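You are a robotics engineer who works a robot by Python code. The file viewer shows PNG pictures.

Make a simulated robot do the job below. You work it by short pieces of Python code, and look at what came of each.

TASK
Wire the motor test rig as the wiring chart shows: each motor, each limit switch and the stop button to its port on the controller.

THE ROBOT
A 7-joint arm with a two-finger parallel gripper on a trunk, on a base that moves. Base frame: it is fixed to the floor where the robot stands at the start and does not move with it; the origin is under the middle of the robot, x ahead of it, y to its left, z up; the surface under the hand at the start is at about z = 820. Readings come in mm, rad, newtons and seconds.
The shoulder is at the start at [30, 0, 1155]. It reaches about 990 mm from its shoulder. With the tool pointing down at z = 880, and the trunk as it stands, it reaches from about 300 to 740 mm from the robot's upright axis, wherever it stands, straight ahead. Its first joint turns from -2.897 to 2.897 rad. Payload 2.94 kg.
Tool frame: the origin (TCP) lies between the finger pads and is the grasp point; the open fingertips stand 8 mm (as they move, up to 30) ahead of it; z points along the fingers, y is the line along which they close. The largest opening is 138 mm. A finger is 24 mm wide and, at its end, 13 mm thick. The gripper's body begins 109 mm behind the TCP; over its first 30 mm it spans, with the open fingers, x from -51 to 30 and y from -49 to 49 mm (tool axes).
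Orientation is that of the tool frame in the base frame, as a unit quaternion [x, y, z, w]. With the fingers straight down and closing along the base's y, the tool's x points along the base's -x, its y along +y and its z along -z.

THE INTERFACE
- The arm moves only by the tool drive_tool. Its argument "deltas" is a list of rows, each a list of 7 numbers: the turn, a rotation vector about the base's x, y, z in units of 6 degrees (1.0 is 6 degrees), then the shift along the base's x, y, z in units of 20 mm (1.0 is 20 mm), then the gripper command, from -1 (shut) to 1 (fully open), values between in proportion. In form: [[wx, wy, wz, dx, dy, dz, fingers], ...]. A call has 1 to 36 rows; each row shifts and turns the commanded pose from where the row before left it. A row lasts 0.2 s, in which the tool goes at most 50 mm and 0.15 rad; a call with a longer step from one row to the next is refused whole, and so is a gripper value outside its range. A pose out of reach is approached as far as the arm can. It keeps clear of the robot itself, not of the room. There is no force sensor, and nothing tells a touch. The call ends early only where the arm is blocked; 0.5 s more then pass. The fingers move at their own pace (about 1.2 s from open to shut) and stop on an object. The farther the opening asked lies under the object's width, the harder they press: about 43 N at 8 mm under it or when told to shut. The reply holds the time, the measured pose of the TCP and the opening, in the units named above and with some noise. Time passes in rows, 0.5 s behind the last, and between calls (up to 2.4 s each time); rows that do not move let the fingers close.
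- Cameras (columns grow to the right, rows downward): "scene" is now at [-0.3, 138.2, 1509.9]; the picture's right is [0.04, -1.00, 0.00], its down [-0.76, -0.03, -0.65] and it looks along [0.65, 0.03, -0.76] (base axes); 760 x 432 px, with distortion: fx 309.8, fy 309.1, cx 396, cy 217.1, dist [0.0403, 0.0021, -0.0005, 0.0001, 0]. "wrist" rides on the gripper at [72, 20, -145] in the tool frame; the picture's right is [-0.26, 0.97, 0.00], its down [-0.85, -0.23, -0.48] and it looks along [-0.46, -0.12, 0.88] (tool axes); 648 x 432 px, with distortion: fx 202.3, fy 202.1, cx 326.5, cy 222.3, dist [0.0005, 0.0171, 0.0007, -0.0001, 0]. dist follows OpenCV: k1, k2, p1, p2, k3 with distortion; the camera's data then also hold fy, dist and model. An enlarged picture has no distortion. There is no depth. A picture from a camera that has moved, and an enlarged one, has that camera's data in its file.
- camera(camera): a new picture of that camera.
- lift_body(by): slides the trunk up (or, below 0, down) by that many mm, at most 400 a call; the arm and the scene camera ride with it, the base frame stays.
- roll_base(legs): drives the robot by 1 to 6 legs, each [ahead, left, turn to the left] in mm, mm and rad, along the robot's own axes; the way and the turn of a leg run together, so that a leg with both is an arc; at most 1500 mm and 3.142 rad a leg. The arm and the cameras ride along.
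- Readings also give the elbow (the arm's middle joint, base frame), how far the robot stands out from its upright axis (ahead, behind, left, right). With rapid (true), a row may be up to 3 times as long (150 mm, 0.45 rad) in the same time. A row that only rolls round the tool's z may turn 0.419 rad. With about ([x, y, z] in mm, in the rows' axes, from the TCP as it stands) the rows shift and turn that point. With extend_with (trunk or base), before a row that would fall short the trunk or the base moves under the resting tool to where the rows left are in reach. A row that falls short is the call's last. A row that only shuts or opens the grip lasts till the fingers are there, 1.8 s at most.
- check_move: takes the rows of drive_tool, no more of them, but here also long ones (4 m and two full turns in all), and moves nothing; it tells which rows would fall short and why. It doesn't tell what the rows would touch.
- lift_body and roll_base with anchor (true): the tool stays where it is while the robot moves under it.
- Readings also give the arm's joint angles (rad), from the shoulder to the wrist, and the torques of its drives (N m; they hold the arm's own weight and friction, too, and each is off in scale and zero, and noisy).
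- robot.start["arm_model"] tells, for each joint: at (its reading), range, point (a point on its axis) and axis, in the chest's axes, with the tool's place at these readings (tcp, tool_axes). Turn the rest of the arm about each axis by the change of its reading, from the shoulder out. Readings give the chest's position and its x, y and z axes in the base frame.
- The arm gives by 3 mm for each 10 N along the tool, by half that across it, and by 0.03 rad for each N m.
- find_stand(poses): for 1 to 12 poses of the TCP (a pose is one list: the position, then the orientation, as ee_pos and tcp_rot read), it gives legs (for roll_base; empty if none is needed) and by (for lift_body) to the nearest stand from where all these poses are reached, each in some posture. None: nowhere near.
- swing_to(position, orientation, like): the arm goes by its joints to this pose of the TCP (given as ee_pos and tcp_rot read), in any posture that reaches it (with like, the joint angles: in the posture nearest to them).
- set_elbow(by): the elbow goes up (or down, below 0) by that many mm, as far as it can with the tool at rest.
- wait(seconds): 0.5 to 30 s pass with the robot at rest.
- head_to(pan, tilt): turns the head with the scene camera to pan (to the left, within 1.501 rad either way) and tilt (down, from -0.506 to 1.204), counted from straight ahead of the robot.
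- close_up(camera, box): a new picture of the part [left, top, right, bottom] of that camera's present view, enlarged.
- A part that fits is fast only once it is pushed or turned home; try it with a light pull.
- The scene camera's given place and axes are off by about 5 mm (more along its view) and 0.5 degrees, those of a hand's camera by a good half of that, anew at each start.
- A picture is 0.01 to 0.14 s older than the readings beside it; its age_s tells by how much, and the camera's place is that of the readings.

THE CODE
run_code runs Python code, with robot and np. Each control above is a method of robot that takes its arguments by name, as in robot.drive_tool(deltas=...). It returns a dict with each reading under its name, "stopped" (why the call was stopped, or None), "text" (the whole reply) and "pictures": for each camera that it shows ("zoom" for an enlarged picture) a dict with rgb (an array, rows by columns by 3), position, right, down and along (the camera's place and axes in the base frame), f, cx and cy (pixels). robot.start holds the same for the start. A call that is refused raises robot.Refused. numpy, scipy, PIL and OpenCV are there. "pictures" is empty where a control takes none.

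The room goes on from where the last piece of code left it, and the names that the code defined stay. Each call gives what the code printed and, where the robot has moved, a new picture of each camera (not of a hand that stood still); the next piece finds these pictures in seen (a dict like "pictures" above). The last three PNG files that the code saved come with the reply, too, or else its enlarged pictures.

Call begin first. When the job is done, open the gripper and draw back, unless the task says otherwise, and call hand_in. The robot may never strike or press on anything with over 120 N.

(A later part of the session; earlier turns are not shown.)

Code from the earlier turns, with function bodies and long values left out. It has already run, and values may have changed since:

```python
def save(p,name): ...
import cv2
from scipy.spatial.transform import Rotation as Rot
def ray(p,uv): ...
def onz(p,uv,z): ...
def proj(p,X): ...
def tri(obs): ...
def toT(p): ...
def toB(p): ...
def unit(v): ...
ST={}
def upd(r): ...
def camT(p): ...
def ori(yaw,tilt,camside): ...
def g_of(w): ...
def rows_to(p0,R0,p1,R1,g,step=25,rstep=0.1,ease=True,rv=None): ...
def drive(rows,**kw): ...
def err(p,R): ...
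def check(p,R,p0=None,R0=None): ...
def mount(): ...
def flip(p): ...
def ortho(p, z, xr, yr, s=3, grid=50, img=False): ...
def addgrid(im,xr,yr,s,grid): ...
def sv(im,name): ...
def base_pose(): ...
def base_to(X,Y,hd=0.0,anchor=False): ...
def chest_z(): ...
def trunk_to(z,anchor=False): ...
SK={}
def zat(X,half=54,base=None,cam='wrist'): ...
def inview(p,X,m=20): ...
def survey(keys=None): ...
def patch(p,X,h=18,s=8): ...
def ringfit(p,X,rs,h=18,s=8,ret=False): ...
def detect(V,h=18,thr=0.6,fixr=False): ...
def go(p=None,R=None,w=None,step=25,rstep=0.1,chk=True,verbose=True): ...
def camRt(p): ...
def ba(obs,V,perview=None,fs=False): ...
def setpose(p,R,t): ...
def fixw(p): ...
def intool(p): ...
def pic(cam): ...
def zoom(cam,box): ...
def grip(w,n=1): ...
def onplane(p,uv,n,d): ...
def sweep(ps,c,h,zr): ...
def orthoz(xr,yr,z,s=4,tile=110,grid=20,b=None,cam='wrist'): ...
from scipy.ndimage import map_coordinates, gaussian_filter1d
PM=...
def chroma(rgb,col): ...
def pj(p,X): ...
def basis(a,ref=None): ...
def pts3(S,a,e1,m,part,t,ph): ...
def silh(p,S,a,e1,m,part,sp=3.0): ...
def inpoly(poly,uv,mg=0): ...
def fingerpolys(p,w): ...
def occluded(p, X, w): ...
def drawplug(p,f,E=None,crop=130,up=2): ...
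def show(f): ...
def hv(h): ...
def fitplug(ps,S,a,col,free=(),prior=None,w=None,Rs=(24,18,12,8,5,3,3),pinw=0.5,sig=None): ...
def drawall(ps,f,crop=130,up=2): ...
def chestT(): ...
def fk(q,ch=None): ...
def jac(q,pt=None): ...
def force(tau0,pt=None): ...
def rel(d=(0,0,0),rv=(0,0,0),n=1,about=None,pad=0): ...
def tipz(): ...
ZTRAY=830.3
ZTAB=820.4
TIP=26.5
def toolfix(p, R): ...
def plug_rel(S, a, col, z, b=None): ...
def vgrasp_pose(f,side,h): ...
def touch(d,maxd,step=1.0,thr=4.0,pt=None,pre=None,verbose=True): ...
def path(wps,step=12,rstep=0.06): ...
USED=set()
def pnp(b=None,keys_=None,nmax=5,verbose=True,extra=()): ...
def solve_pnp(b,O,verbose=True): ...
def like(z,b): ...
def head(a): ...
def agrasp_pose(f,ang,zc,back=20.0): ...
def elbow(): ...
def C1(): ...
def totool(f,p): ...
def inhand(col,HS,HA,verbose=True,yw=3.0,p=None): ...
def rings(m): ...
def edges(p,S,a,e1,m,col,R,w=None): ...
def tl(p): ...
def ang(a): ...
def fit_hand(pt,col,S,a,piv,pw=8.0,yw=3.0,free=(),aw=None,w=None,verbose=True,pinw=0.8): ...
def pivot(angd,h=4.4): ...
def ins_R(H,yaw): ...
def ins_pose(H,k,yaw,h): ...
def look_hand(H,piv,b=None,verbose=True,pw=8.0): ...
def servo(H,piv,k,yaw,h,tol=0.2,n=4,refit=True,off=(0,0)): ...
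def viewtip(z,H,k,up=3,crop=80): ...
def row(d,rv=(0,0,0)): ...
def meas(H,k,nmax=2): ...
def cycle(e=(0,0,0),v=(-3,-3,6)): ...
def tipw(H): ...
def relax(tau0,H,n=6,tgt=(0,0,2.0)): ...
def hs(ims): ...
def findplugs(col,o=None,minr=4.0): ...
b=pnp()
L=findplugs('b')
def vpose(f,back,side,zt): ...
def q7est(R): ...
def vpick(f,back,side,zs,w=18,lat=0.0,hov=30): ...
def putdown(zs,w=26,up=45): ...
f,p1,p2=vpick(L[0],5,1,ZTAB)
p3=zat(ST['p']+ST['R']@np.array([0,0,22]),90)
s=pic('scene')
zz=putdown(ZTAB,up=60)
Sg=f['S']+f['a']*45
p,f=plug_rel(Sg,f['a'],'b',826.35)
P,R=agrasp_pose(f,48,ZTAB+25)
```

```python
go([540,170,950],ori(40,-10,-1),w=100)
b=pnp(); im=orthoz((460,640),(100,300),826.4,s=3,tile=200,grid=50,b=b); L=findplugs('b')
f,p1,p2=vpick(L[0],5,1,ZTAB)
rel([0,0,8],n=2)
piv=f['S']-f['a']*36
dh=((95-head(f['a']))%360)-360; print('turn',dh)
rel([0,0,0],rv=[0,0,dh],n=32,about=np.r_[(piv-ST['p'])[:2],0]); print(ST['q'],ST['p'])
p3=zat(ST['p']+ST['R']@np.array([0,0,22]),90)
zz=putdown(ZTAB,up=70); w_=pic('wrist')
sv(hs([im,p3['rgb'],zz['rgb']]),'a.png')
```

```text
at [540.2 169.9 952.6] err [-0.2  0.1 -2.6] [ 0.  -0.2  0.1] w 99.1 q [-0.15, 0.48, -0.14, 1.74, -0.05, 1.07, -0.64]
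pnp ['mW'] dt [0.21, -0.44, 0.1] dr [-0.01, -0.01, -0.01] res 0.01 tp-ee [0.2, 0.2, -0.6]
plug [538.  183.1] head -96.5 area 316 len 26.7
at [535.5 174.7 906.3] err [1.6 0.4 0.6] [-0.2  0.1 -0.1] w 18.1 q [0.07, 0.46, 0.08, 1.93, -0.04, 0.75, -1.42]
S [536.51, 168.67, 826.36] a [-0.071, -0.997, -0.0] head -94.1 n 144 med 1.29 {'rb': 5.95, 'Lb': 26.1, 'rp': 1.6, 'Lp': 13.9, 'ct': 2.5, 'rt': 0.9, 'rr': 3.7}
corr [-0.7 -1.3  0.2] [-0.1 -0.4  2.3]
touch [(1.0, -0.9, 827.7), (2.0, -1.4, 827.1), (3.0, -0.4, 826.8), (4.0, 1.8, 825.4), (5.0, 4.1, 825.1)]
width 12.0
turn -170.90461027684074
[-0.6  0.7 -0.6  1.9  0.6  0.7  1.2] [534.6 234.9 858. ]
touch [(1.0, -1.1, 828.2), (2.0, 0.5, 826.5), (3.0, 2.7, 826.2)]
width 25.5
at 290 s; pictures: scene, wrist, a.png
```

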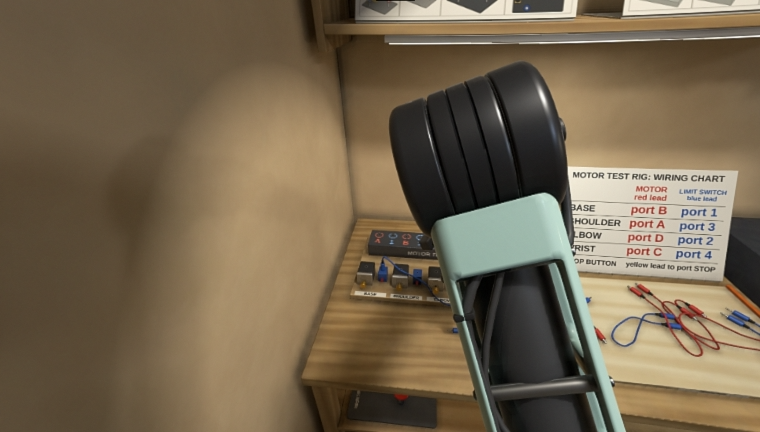

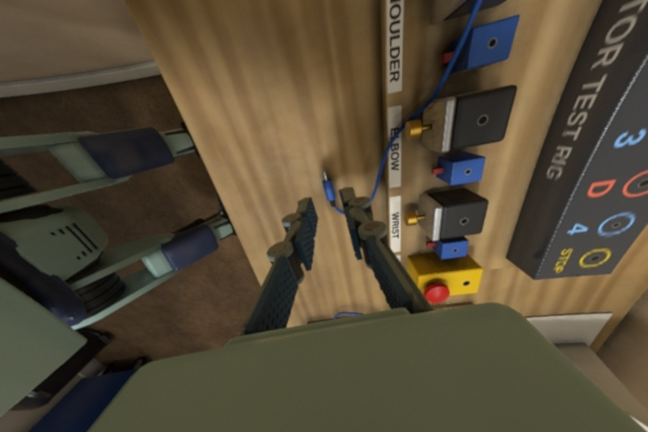

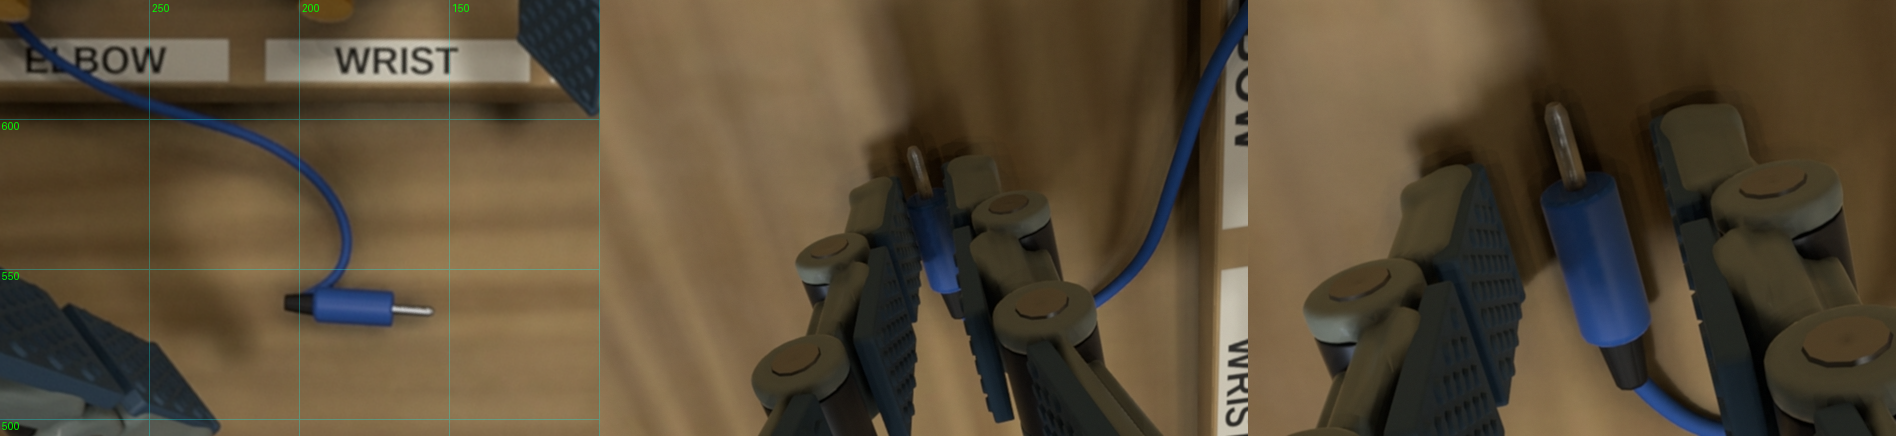

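```python
def apick(f,zs,angd=48,back=19.5,w=17,lat=0.0,hov=25,pre=True):
    col=f['col']; zc=zs+PM[col]['rb']
    P,R=agrasp_pose(f,angd,zs+hov,back)
    if pre: go(P+[0,0,40],R,w=max(w,22),step=18,rstep=0.08); print('elbow',elbow())
    go(P,R,step=10,verbose=False,w=w)
    n=np.cross([0,0,1],f['a'])
    for hh,mv in ((hov,8),(8,6)):
        p,f=plug_rel(f['S'],f['a'],col,zc); show(f)
        P2,R2=agrasp_pose(f,angd,zs+hh,back); d=P2-p['tp']+n*lat; rv=np.degrees(Rot.from_matrix(R2@p['tR'].T).as_rotvec()); print('corr',d,rv)
        assert np.linalg.norm(d[:2])<8 and abs(rv[2])<15 and f['n']>40
        if np.linalg.norm(rv)<1: rv*=0
        rel([d[0],d[1],0],rv=rv,n=2,about=C1()-ST['p'])
        dz=C1()[2]-zs-mv; rel([0,0,-dz],n=int(max(1,dz//4)))
    s_,hit=touch([0,0,-1],9,thr=2.8,pt=C1()); hc=C1()[2]-zs
    rel([0,0,1.2 if hit else 0]); p1=zat(f['S']-f['a']*8)
    grip(0); p2=zat(f['S']-f['a']*8)
    f2=fitplug([p2],f['S'],f['a'],col,prior=lambda S_,a_:[(S_[2]-zc)*20,a_[2]*300],pinw=0,w=ST['w'])
    S,a=totool(f2,p2); piv=pivot(angd,PM[col]['rb']-1.55 if hc<2.6 else PM[col]['rb']-hc+0.2)
    print('contact height',round(hc,2),'table-based S',np.round(S,2).tolist(),'ang',round(ang(a),1))
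    H=fit_hand(tl(p2),col,S,a,piv)
    rel([0,0,40],n=5); H,z,b=look_hand(H,piv)
    return H,piv,[p1['rgb'],p2['rgb'],drawall([tl(z)],H,crop=108)]
b=pic('wrist'); im=orthoz((480,600),(170,290),826.4,s=3,tile=200,grid=50,b=b); L=findplugs('b')
H,PIV,ims=apick(L[0],ZTAB)
sv(hs(ims),'a.png')
```

```text
plug [536.5 226.4] head 95.1 area 299 len 26.2
at [538.1 207.8 910.9] err [0.  0.5 1.1] [ 0.  -0.3 -0.1] w 21.7 q [0.05, 0.76, -0.39, 1.76, 1.0, 1.39, 0.51]
elbow [ 351.2  148.6 1340.8]
S [534.29, 238.88, 826.35] a [-0.09, 0.996, -0.0] head 95.2 n 129 med 0.4 {'rb': 5.95, 'Lb': 26.1, 'rp': 1.6, 'Lp': 13.9, 'ct': 2.5, 'rt': 0.9, 'rr': 3.7}
corr [ 0.9 -0.5  0.4] [-0.1  0.2 -0. ]
S [535.44, 238.67, 826.35] a [-0.087, 0.996, -0.0] head 95.0 n 150 med 0.49 {'rb': 5.95, 'Lb': 26.1, 'rp': 1.6, 'Lp': 13.9, 'ct': 2.5, 'rt': 0.9, 'rr': 3.7}
corr [ 0.  -1.   0.5] [-0.1  0.2 -0.2]
touch [(1.0, -0.6, 826.2), (2.0, -0.5, 823.5), (3.0, -0.1, 823.3), (4.0, -0.4, 822.6), (5.0, 2.4, 822.2), (6.0, 5.1, 822.2)]
width 11.7
contact height 1.17 table-based S [5.82, 0.42, 38.15] ang 42.1
hand S [5.55, 0.28, 38.94] ang 42.89 ay -0.91 tip [15.01, 0.06, 49.12] pivoff 0.0 back 21.0 n 117 med 0.74 {}
hand S [5.46, 0.17, 39.03] ang 42.59 ay -1.0 tip [14.87, -0.08, 49.26] pivoff 0.02 back 21.0 n 96 med 0.39 {}
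at 302 s; pictures: scene, wrist, a.png
```

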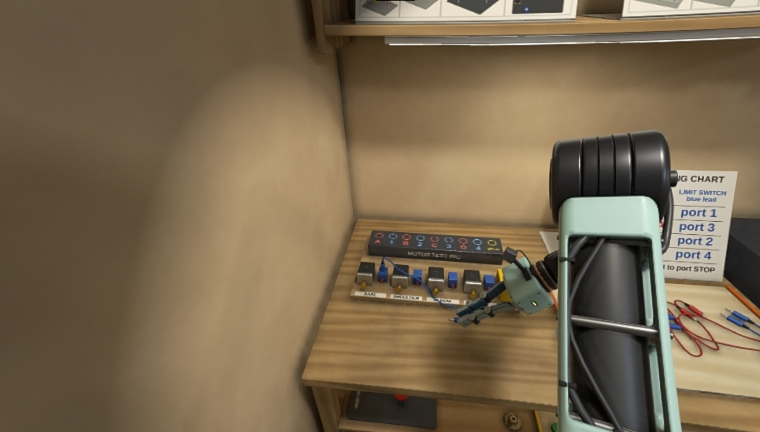

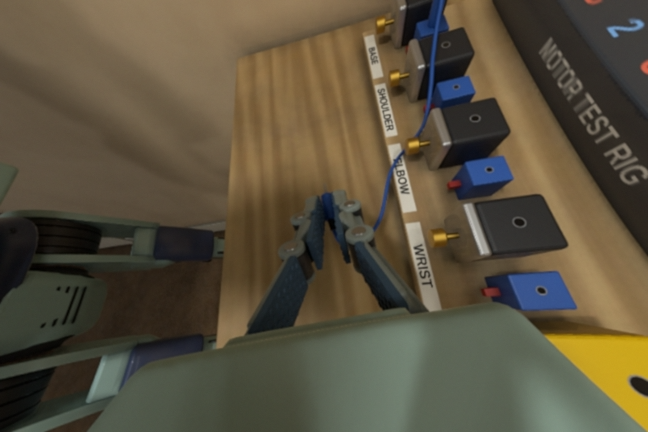

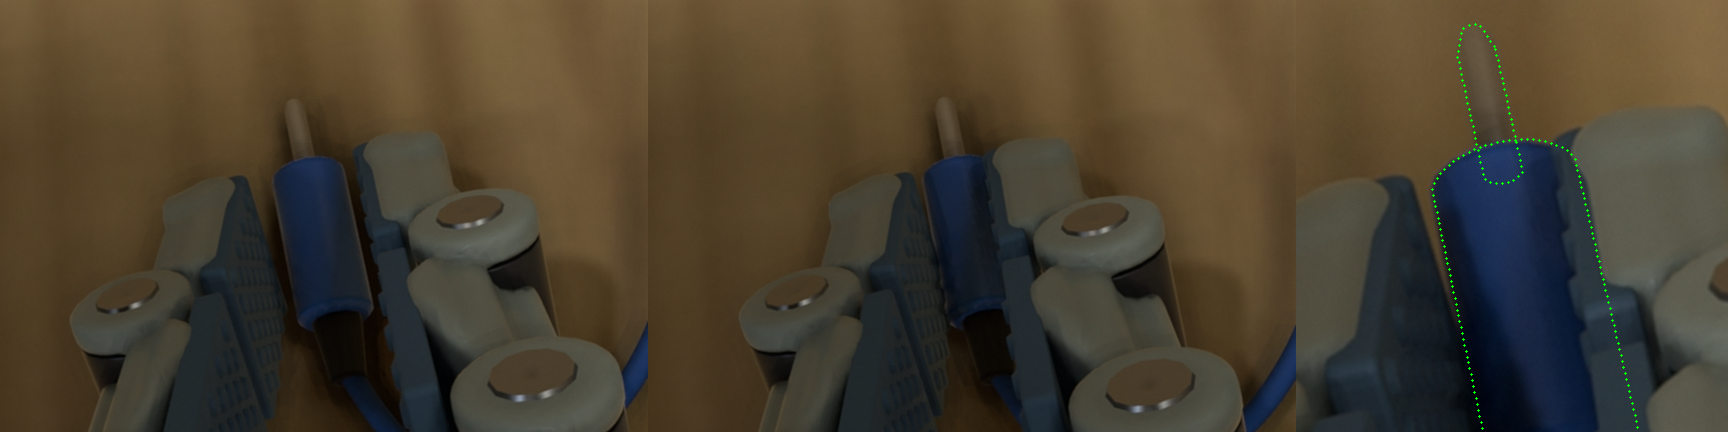

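```python
path([([530,260,940],ori(-85,-30,-1)),([545,300,990],ori(-70,0,-1))],step=10,rstep=0.06); a=pic('wrist')
path([([620,320,1020],ori(-20,20,-1))],step=10,rstep=0.06); b=pic('wrist')
trunk_to(960,anchor=True)
upd(robot.head_to(pan=0.1,tilt=0.6))
path([([700,360,1010],ori(10,40,-1))],step=10,rstep=0.06); c=pic('wrist'); print(elbow())
sv(hs([flip(a),flip(b),flip(c)]),'a.png')
s=pic('scene'); sv(zat([700,350,930],110,s,'scene')['rgb'],'b.png')
```

```text
at [544.4 298.7 989. ] err [0.6 1.3 1. ] [-0.2  0.2 -0. ] w 11.8 q [-0.74, 0.45, -0.62, 1.76, 0.3, 1.02, 1.24]
at [ 618.8  321.2 1019.3] err [ 1.2 -1.2  0.7] [ 0.2 -0.1  0.1] w 11.8 q [-0.8, 0.43, -0.55, 1.72, 0.0, 0.78, 0.67]
chest 962.5 tcp [ 619.   320.3 1019.7]
at [ 698.9  362.2 1009.9] err [ 1.1 -2.2  0.1] [-0.2  0.2 -0. ] w 11.8 q [-0.67, 0.29, -0.42, 1.63, 0.05, 0.55, 0.11]
[ 193.   247.3 1297.3]
at 317 s; pictures: scene, wrist, a.png, b.png
```

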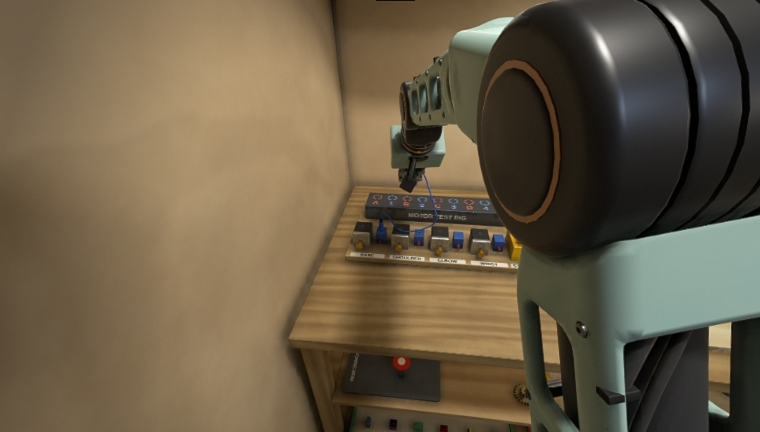

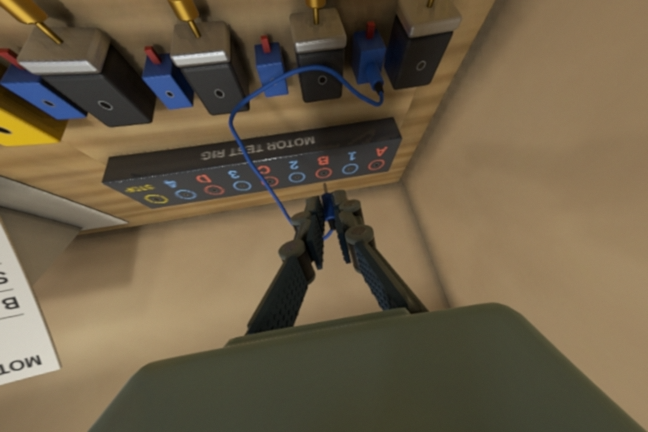

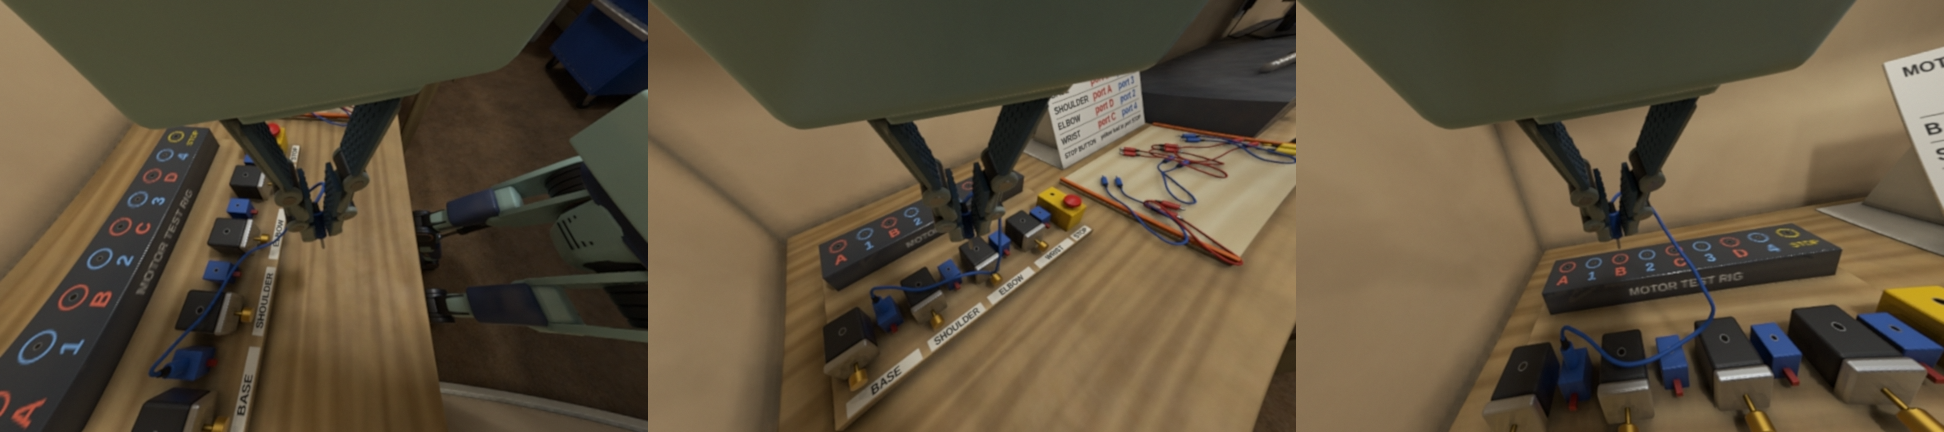

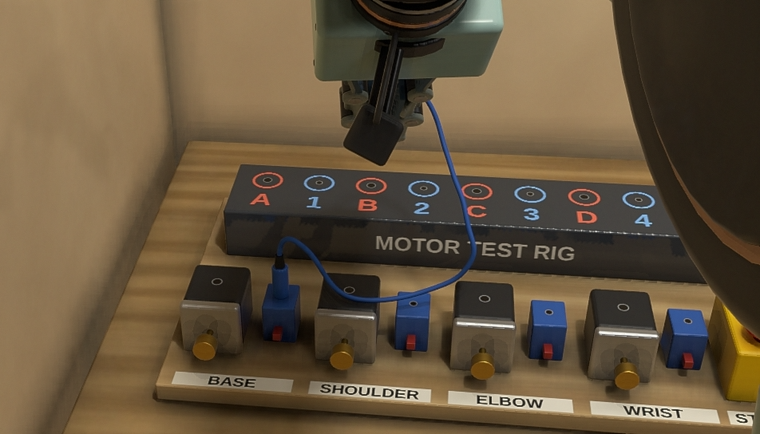

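```python
path([([780,390,1110],ori(10,42,-1)),([815,410,1090],ori(10,42,-1))],step=12); a=pic('wrist')
P,R=ins_pose(H,'1',10,40)
path([(P+[20,0,30],R),(P,R)],step=10); print(elbow())
H,z,b=servo(H,PIV,'1',10,14,tol=1.0,n=2)
sv(hs([flip(a),flip(b),drawall([tl(z)],H,crop=108)[::-1,::-1]]),'a.png')
s=pic('scene'); sv(zat([740,370,900],100,s,'scene')['rgb'],'b.png')
```

```text
at [ 815.6  407.8 1090.2] err [-0.6  2.2 -0.2] [ 0.1 -0.1 -0.4] w 11.8 q [-0.51, 0.67, -0.38, 0.82, 0.18, 0.96, 0.08]
at [793.6 414.4 969.2] err [ 0.3 -1.2  0.3] [0.2 0.  0.2] w 11.8 q [-0.6, 0.6, -0.38, 1.3, 0.15, 0.54, 0.1]
[ 279.5  294.  1233.7]
servo e [0.07, -1.4, -26.02] rv [0.1, -0.2, 0.2] ang 42.8 tip [14.85, 0.05, 49.08] pnp 7 med 0.26
servo e [0.28, -0.01, 0.39] rv [0.2, -0.7, 0.2] ang 43.3 tip [15.05, 0.07, 48.88] pnp 7 med 0.26
at 326 s; pictures: scene, wrist, a.png, b.png
```

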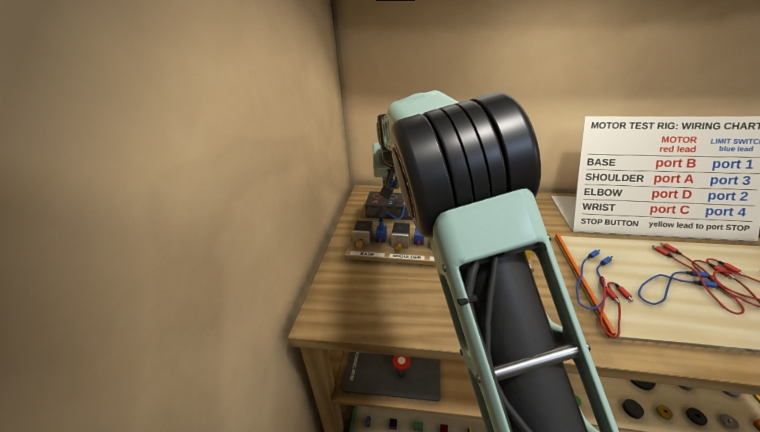

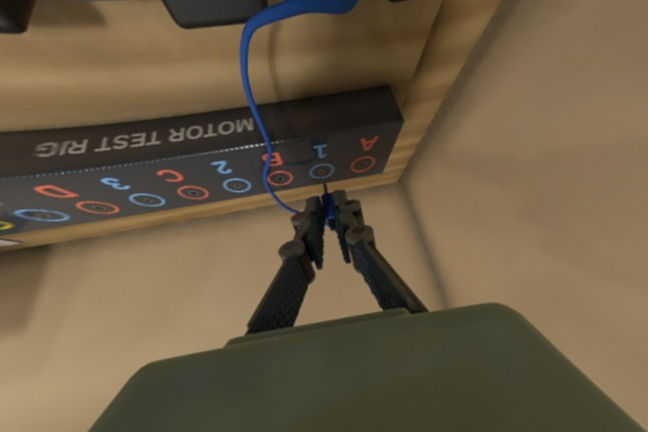

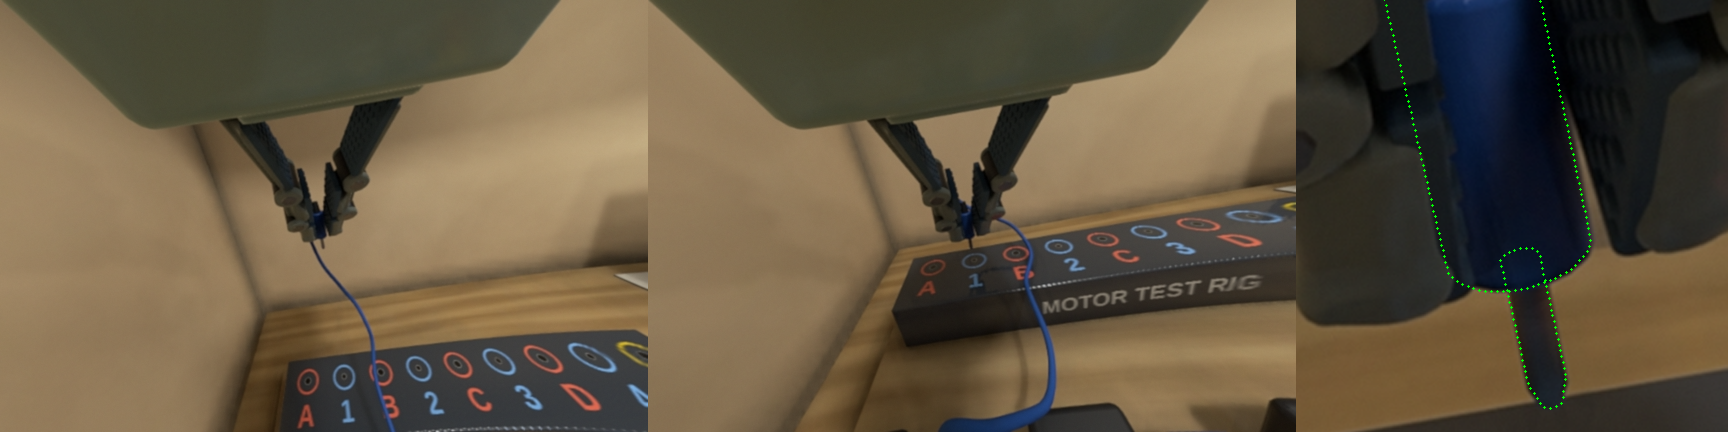

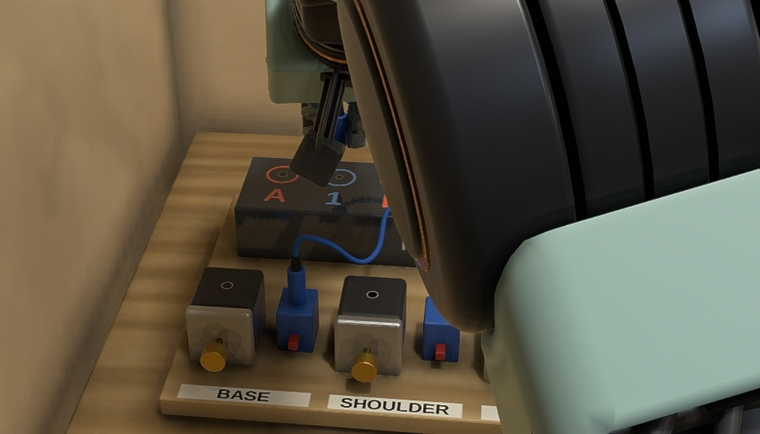

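```python
def align(H,k,h=2.5,tol=0.45,n=5,off=(0,0)):
    e,z,b=meas(H,k); t=np.array([off[0],off[1],h]); rel(t-e,n=3,pad=1)
    for i in range(n):
        e,z,b=meas(H,k); print('align',np.round(e,2).tolist(),b.get('pnp'))
        if np.linalg.norm((e-t)[:2])<tol and e[2]>0.8: break
        if i<n-1: cycle((t-e)*0.8,v=(-2,-2,4))
    return e,z
def insert(H,k,fmax=17,h=2.5,off=(0,0),doalign=True):
    Lp=H['m']['Lp']; ims=[]
    if doalign: e,z=align(H,k,h,off=off)
    else: e,z,b=meas(H,k)
    ims.append(viewtip(z,H,k)); tau0=ST['tau'].copy(); ST['tau0']=tau0; log=[]; ok=False; F=np.zeros(3); got=False
    for i in range(45):
        lat=np.clip(-0.5*(e[:2]-off),-0.5,0.5) if e[2]>-1 else np.clip(F[:2]*0.12,-0.6,0.6)
        rel([lat[0],lat[1],-1.5]); e,z,b=meas(H,k); F=force(tau0,tipw(H)); log.append((np.round(e,1).tolist(),np.round(F,1).tolist()))
        if e[2]<-1.5 and not got: ims.append(viewtip(z,H,k)); got=True
        if e[2]>-2.0 and F[2]>5: print('MISS'); break
        if F[2]>fmax: ok=e[2]<-Lp+0.8; break
        if e[2]<-Lp-2.5: print('SLIP'); break
    for l in log: print(l)
    ims.append(viewtip(z,H,k)); print('seated' if ok else 'NOT SEATED')
    return ok,ims
def pulltest(H,k,f=3.0):
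    tau0=ST['tau0']; e0=meas(H,k)[0]; F=force(tau0,tipw(H)); log=[]
    for i in range(16):
        rel([*np.clip(F[:2]*0.12,-0.6,0.6),2.5 if F[2]>6 else 1.3]); F=force(tau0,tipw(H)); log.append(round(F[2],1))
        if F[2]<-f: break
        if F[2]<2:
            e=meas(H,k)[0]
            if e[2]>e0[2]+1.2: break
    e,z,b=meas(H,k); print('pull',log,'depth',round(e0[2],2),'->',round(e[2],2)); return F[2]<-f and e[2]<-H['m']['Lp']+0.8,viewtip(z,H,k)
ok,ims=insert(H,'1')
if ok: ok,im=pulltest(H,'1'); ims.append(im); print(ok)
sv(hs(ims),'a.png')
```

```text
align [0.02, 0.1, 2.75] 6
([-0.1, -0.6, 1.3], [-1.7, -0.4, 1.1])
([0.1, -0.4, 0.1], [-0.5, -0.0, 0.5])
([-0.1, 0.6, -1.2], [-1.7, -0.5, 0.9])
([0.6, -0.1, -2.8], [0.0, -1.2, 1.9])
([0.6, -0.1, -3.0], [2.2, -0.3, 1.9])
([0.6, -0.1, -4.3], [0.2, -0.5, 3.9])
([0.6, -0.1, -5.2], [0.6, 0.7, 4.5])
([0.7, -0.1, -7.8], [-0.8, -0.6, 4.3])
([0.6, -0.1, -8.0], [0.1, -0.7, 4.8])
([0.6, -0.1, -8.4], [-0.3, -0.9, 5.9])
([0.6, -0.1, -8.6], [-2.1, -1.2, 7.8])
([0.6, -0.1, -9.0], [-2.5, -1.4, 9.0])
([0.6, -0.1, -9.5], [1.1, -0.7, 9.0])
([0.7, -0.1, -9.8], [-2.8, -1.4, 11.8])
([0.6, -0.1, -10.3], [-1.2, -0.0, 12.0])
([0.7, -0.0, -10.6], [-1.2, -0.9, 14.2])
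([0.7, 0.0, -14.4], [-0.6, 0.0, 11.5])
([0.7, 0.0, -14.4], [-1.2, -1.1, 14.5])
([0.7, 0.0, -14.4], [-0.1, 0.4, 14.8])
([0.8, 0.0, -14.5], [-2.3, -1.5, 17.4])
seated
pull [np.float64(13.5), np.float64(9.7), np.float64(8.0), np.float64(3.9), np.float64(1.5), np.float64(0.1), np.float64(-1.2), np.float64(-5.4)] depth -14.46 -> -14.48
True
at 339 s; pictures: scene, wrist, a.png
```

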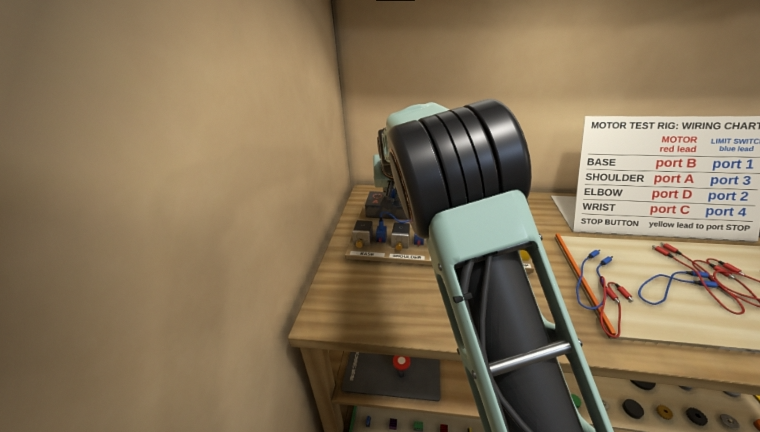

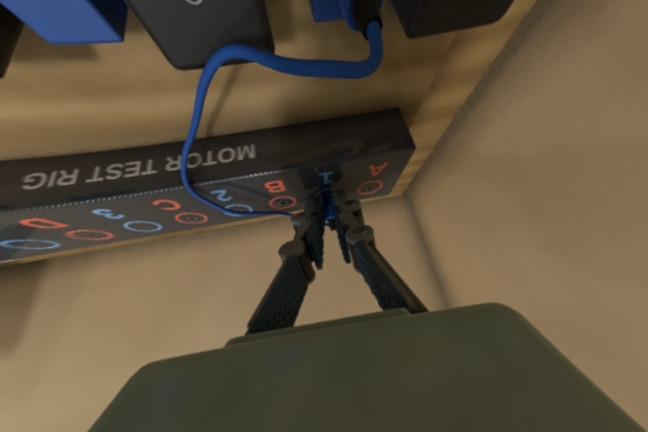

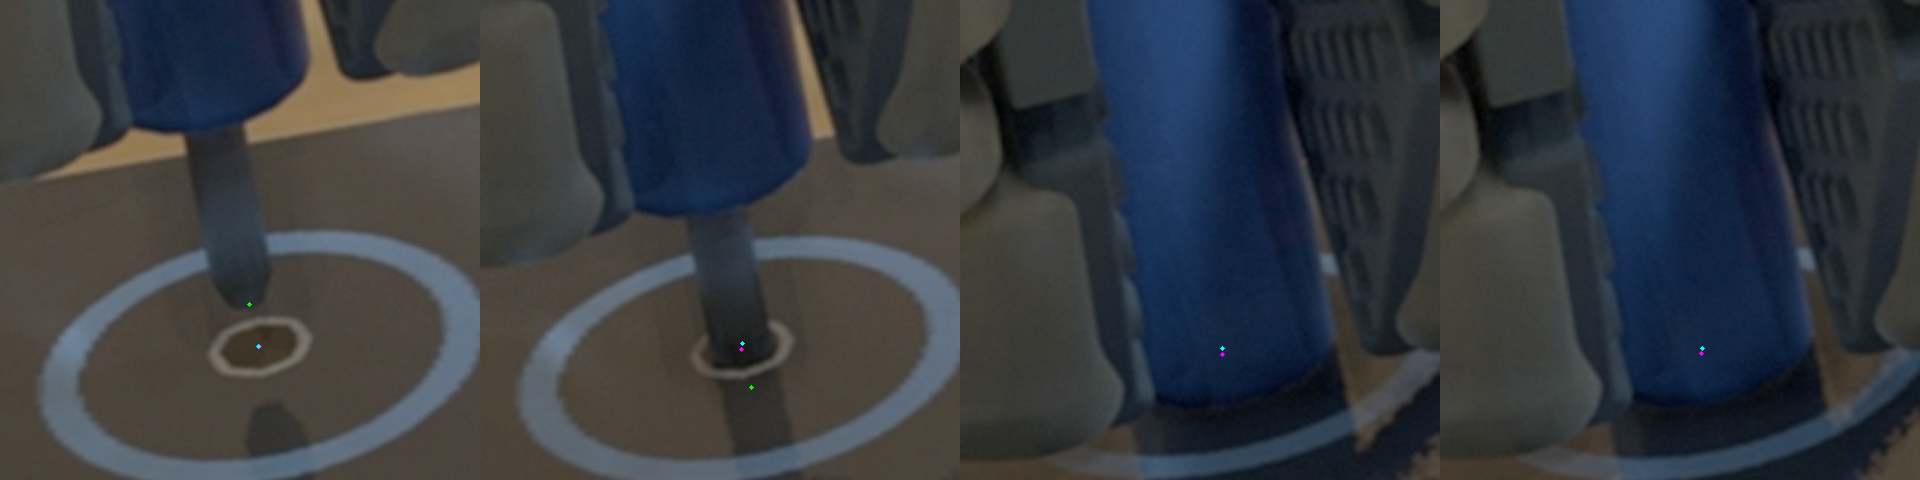

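```python
def release(H,k,w=23):
    relax(ST['tau0'],H); grip(w); USED.add(k)
    z1=zat(SK[k]+[0,0,15]); d=-ST['R'][:,2]; t0=ST['tau'].copy()
    rel(d*30,n=5); w1=pic('wrist')
    rel(d*40+[0,0,30],n=6); w2=pic('wrist')
    return [flip(z1),flip(w1),flip(w2)]
ims=release(H,'1'); sv(hs(ims),'a.png')
def overview(P=(690,300,1020),xr=(560,880),yr=(60,530),z=883):
    go(P,ori(0,-5,-1),w=138,step=18); b=pic('wrist'); return orthoz(xr,yr,z,s=2.6,tile=170,grid=50,b=b)
trunk_to(1100,anchor=True)
sv(overview((730,330,1020)),'b.png')
```

```text
relaxed [-1.3 -0.3  1.7]
width 22.8
chest 1099.4 tcp [747.2 404.1 994. ]
at [ 731.7  329.6 1020.5] err [-1.7  0.4 -0.5] [-0.1  0.7 -0.1] w 138.1 q [-0.24, 1.19, -0.2, 0.22, 0.2, 1.8, 0.2]
at 349 s; pictures: scene, wrist, a.png, b.png
```

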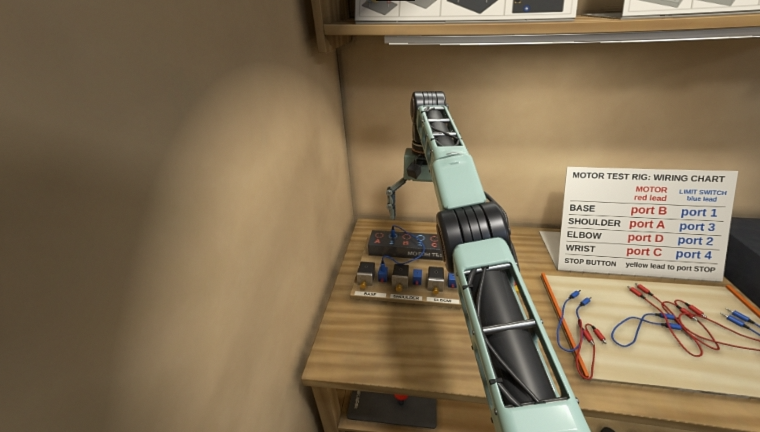

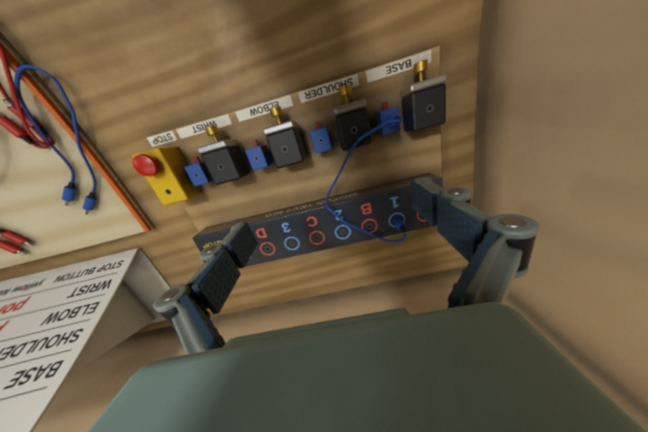

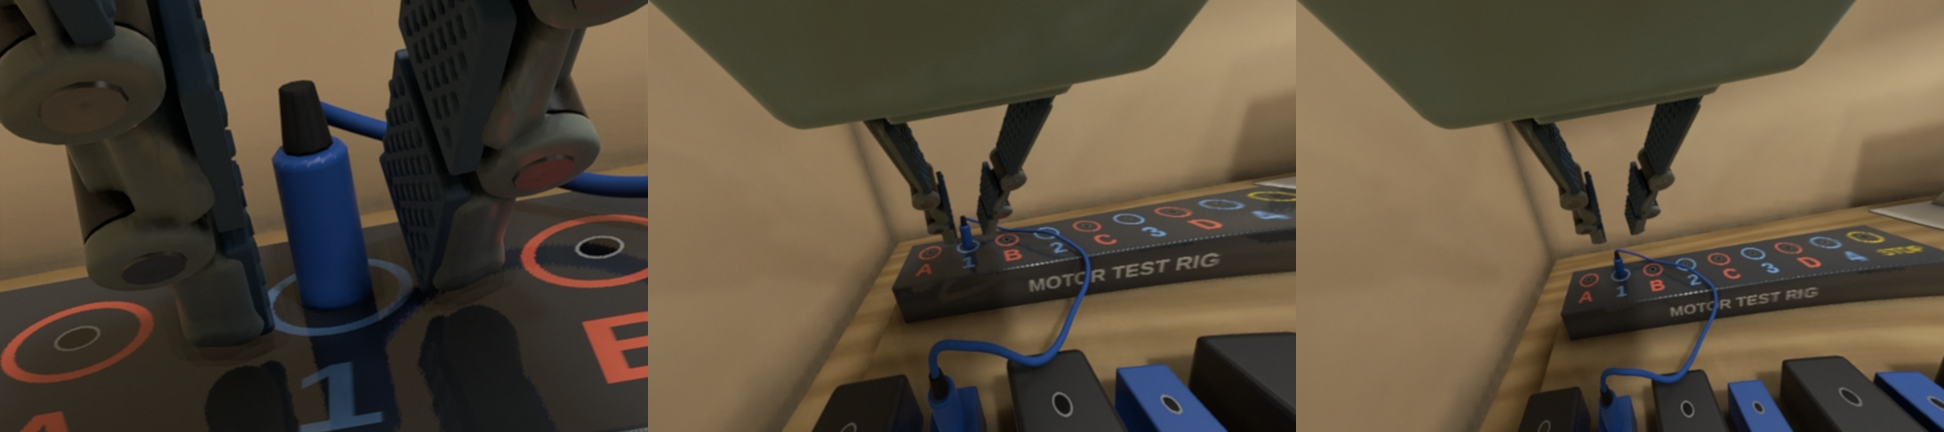

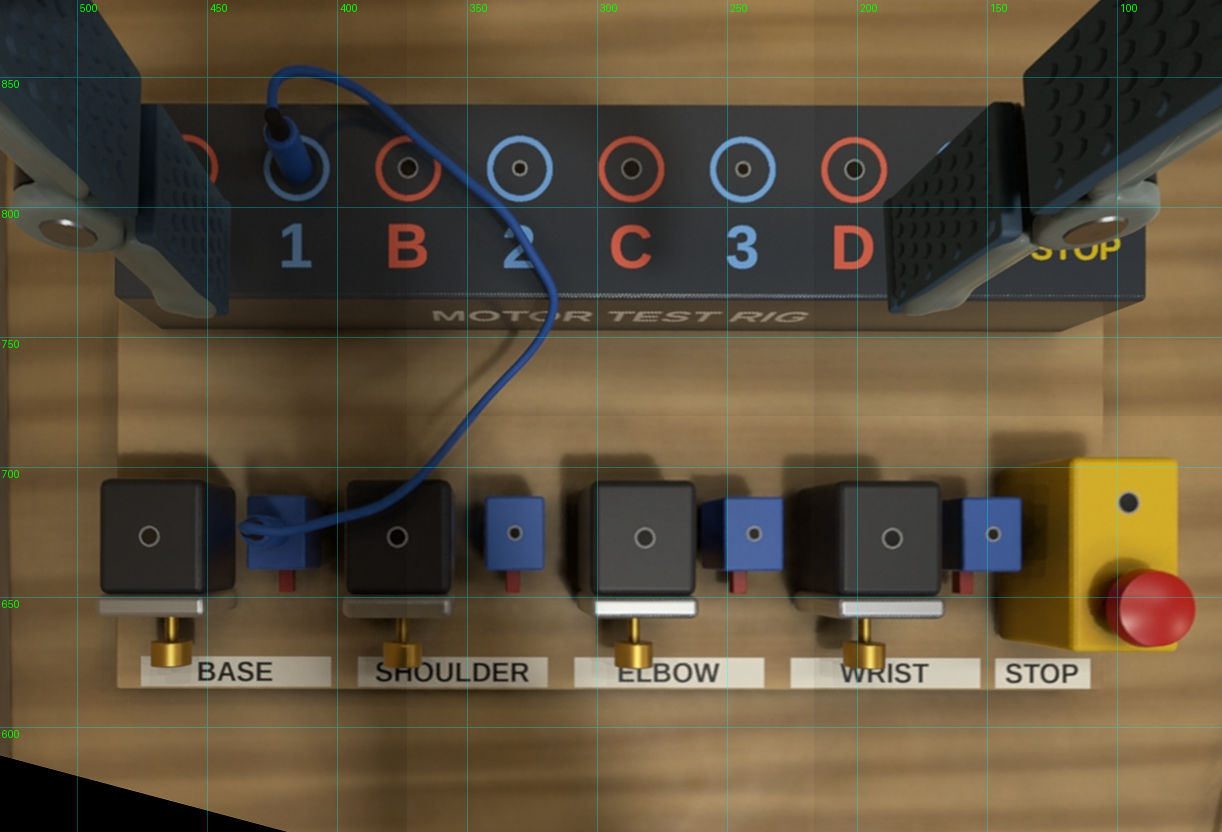

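```python
DONE=[('sB','1')]
go([560,150,1040],ori(0,0,-1),w=100)
base_to(55,-100)
upd(robot.head_to(pan=-0.1,tilt=0.7))
go([680,-270,940],ori(-10,0,-1),w=138)
b=pic('wrist'); sv(orthoz((520,760),(-400,-180),836.3,s=4,tile=120,grid=50,b=b),'a.png'); L=findplugs('r')
```

```text
at [ 557.5  150.2 1039. ] err [ 2.5 -0.2  1. ] [-0.3 -0.2 -0. ] w 99.7 q [-0.25, 0.35, -0.39, 1.69, 0.15, 1.14, -0.18]
base (array([  50.1, -105.9]), 0.0009999999999999454) tcp [ 559.6 -132.3 1038.9]
at [ 680.8 -270.5  939.3] err [-0.8  0.5  0.7] [-0.2  0.1 -0.3] w 137.8 q [0.07, 0.84, -0.37, 1.17, 0.3, 1.18, -0.27]
plug [ 716.1 -265.2] head 28.0 area 285 len 25.6
plug [ 703.1 -240.5] head 28.8 area 277 len 25.5
at 359 s; pictures: scene, wrist, a.png
```

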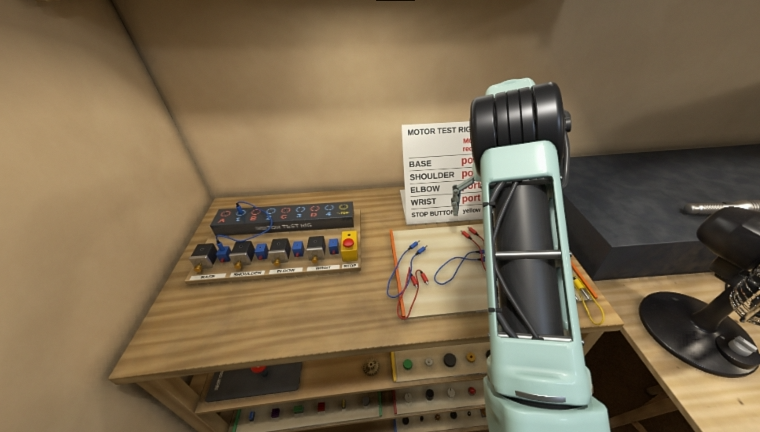

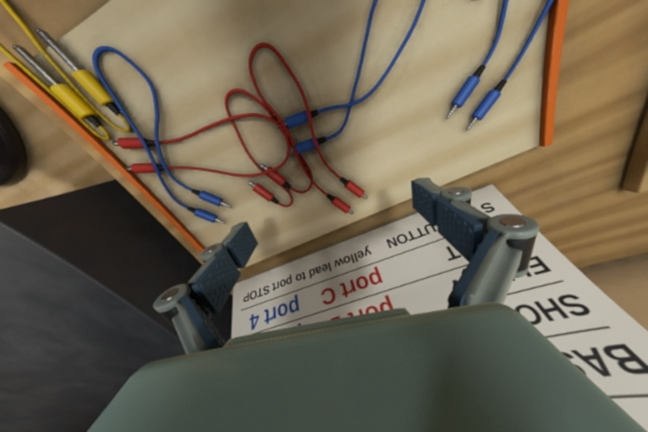

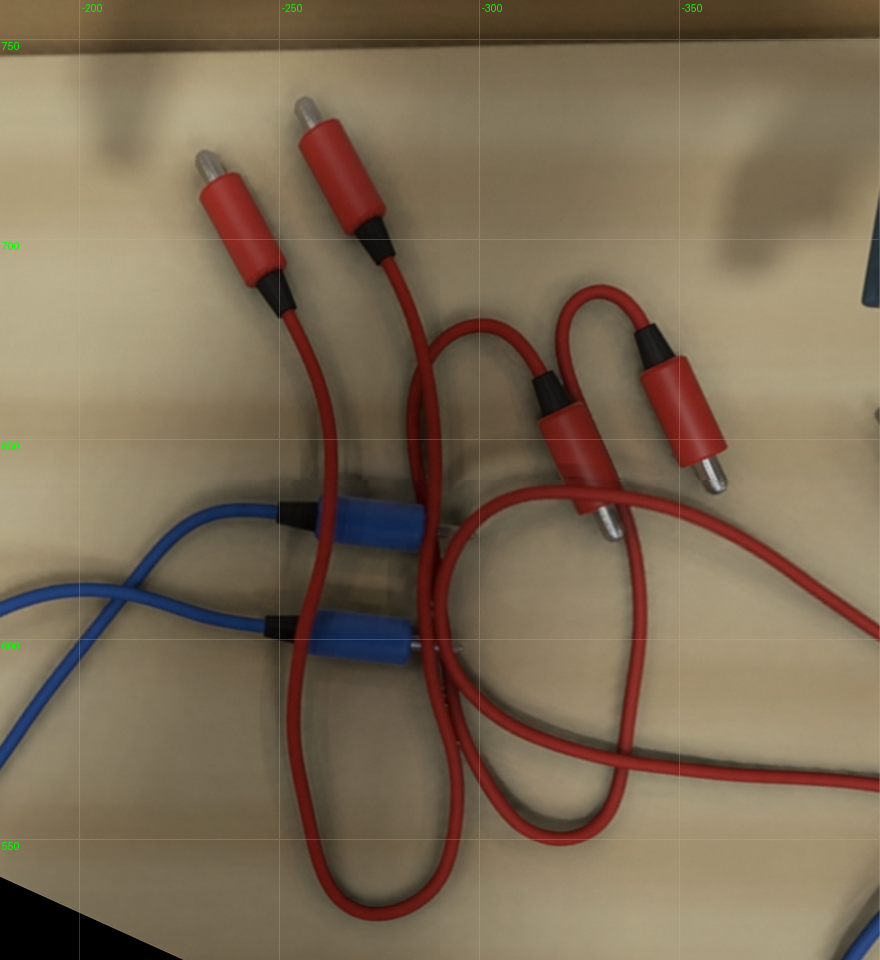

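```python
PM['r'].update(rb=5.95,Lb=26.1,rp=2.6,Lp=8.0,ct=2.2,rt=1.5)
go([620,-260,970],ori(-100,0,-1),w=30)
go([640,-270,950],ori(-151,-20,-1))
H,PIV,ims=apick(L[1],ZTRAY,w=16.5,lat=1.0)
sv(hs(ims),'a.png')
```

```text
at [ 618.4 -258.8  971. ] err [ 1.6 -1.2 -1. ] [-0.2 -0.5  0.3] w 30.2 q [-0.2, 0.73, -0.74, 1.44, 0.5, 1.18, 1.13]
at [ 641.  -270.2  950.5] err [-1.   0.2 -0.5] [0.1 0.2 0.2] w 30.2 q [-0.13, 0.69, -0.77, 1.66, 0.96, 0.97, 1.6]
at [ 687.3 -247.7  921.1] err [-0.1 -1.5  0.8] [-0.1 -0.1 -0.1] w 21.8 q [0.17, 0.72, -0.45, 1.82, 1.61, 0.92, 0.92]
elbow [ 335.1 -164.7 1347.5]
S [715.4, -236.6, 836.25] a [0.879, 0.478, -0.0] head 28.5 n 70 med 0.23 {'rb': 5.95, 'Lb': 26.1, 'rp': 2.6, 'Lp': 8.0, 'ct': 2.2, 'rt': 1.5, 'rr': 3.7}
corr [-0.4 -1.2  0.7] [-0.2 -0.  -0.4]
S [714.68, -236.89, 836.25] a [0.878, 0.479, -0.0] head 28.6 n 90 med 0.23 {'rb': 5.95, 'Lb': 26.1, 'rp': 2.6, 'Lp': 8.0, 'ct': 2.2, 'rt': 1.5, 'rr': 3.7}
corr [ 0.   0.5 -0.4] [-0.3 -0.1 -0.2]
touch [(1.0, 0.8, 837.9), (2.0, 0.6, 838.3), (3.0, 0.6, 835.3), (4.0, 0.7, 834.9), (5.0, -0.4, 834.9), (6.0, 1.1, 832.3), (7.0, 0.6, 830.7), (8.0, -0.2, 830.4), (9.0, 5.4, 830.3)]
width 11.9
contact height -0.6 table-based S [6.1, 0.48, 37.33] ang 42.3
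hand S [6.77, 0.52, 38.11] ang 46.83 ay 0.46 tip [12.61, 0.58, 43.58] pivoff 0.01 back 21.3 n 83 med 0.27 {}
hand S [6.83, 0.49, 38.09] ang 46.97 ay 0.25 tip [12.67, 0.52, 43.55] pivoff 0.01 back 21.3 n 102 med 0.48 {}
at 379 s; pictures: scene, wrist, a.png
```

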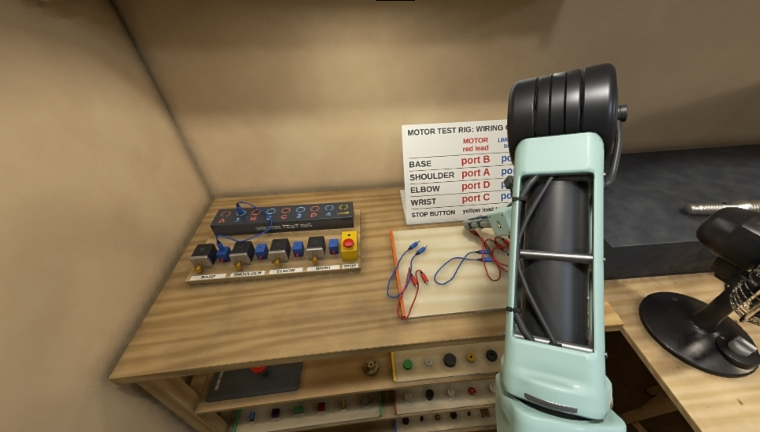

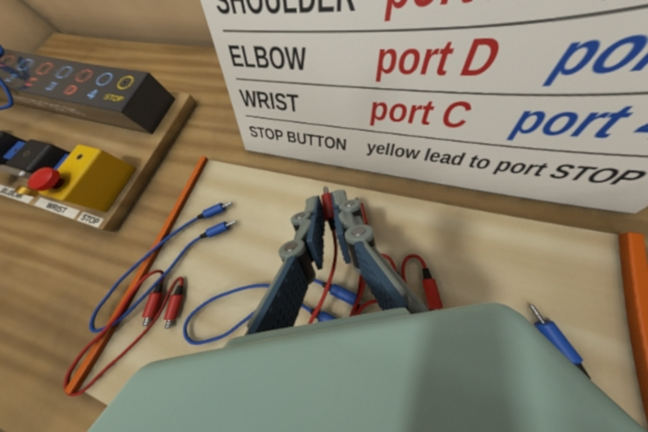

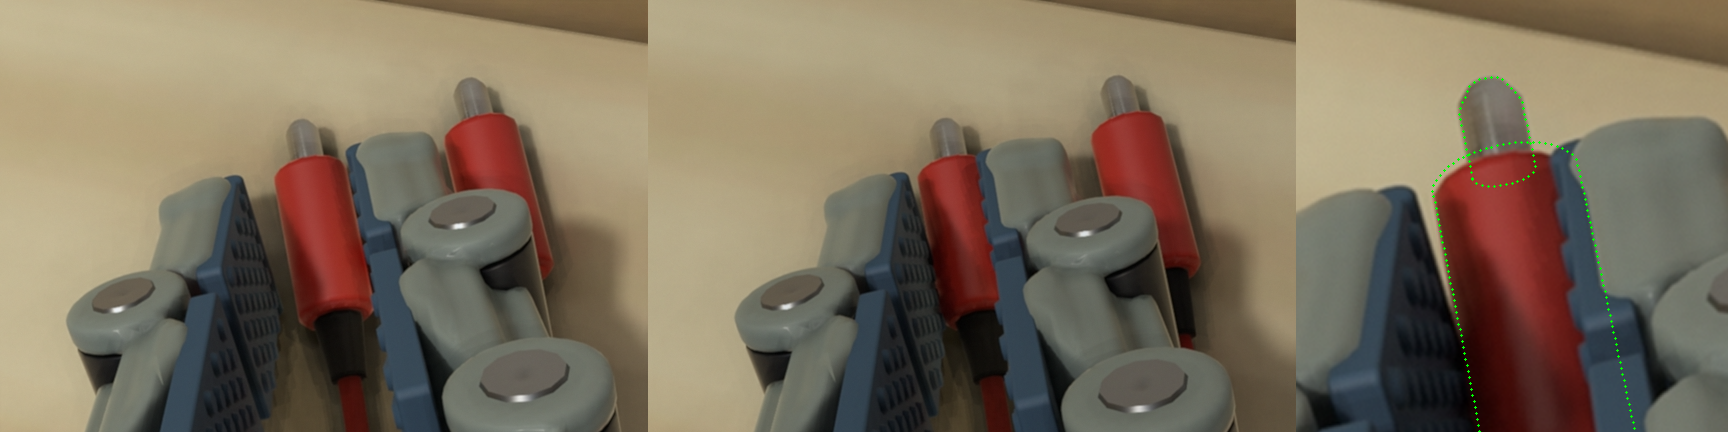

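```python
ZTRAY=828.8
b=pic('wrist'); z=zat(b['tp']+b['tR']@H['S'],base=b)
PM['r']['Lp']=9.0
a0=np.array([np.sin(np.radians(42.3)),0,np.cos(np.radians(42.3))]); S0_=PIV+a0*20.3+[0,0.3,0]
g=fit_hand(tl(z),'r',S0_,a0,PIV,free=('Lp','Lb','rp','rt','ct'),aw=42.3)
PM['r'].update(Lp=round(g['m']['Lp'],2),rp=round(g['m']['rp'],2),rt=round(g['m']['rt'],2),ct=round(g['m']['ct'],2),Lb=round(g['m']['Lb'],2))
H=fit_hand(tl(z),'r',g['S'],g['a'],PIV); im0=drawall([tl(z)],H,crop=108)
path([([670,-255,1000],ori(-151,-40,-1))],step=8); a=pic('wrist')
path([([630,-265,1120],ori(-130,-15,-1))],step=8); b=pic('wrist')
path([([600,-265,1230],ori(-100,0,-1))],step=8); c=pic('wrist')
sv(hs([im0,a['rgb'],b['rgb'],c['rgb']]),'a.png')
```

```text
hand S [5.41, 0.28, 39.11] ang 42.3 ay -0.18 tip [11.67, 0.26, 45.99] pivoff 0.01 back 21.0 n 101 med 0.24 {'Lp': 9.31, 'Lb': 26.07, 'rp': 2.66, 'rt': 1.67, 'ct': 1.78}
hand S [5.41, 0.29, 39.1] ang 42.34 ay -0.18 tip [11.68, 0.26, 45.98] pivoff 0.02 back 21.0 n 101 med 0.25 {}
at [ 669.6 -255.2 1001.7] err [ 0.4  0.2 -1.7] [-0.5  0.  -0.3] w 11.9 q [0.07, 0.56, -0.57, 1.76, 1.25, 0.94, 1.3]
at [ 628.8 -264.4 1118.3] err [ 1.2 -0.6  1.7] [0.3 0.3 0.1] w 11.9 q [-0.06, 0.56, -0.74, 1.27, 0.63, 1.43, 1.59]
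at [ 601.  -265.7 1229. ] err [-1.   0.7  1. ] [ 0.4 -0.2  0.1] w 11.9 q [-0.04, 0.58, -0.7, 0.84, 0.37, 1.82, 1.26]
at 390 s; pictures: scene, wrist
```

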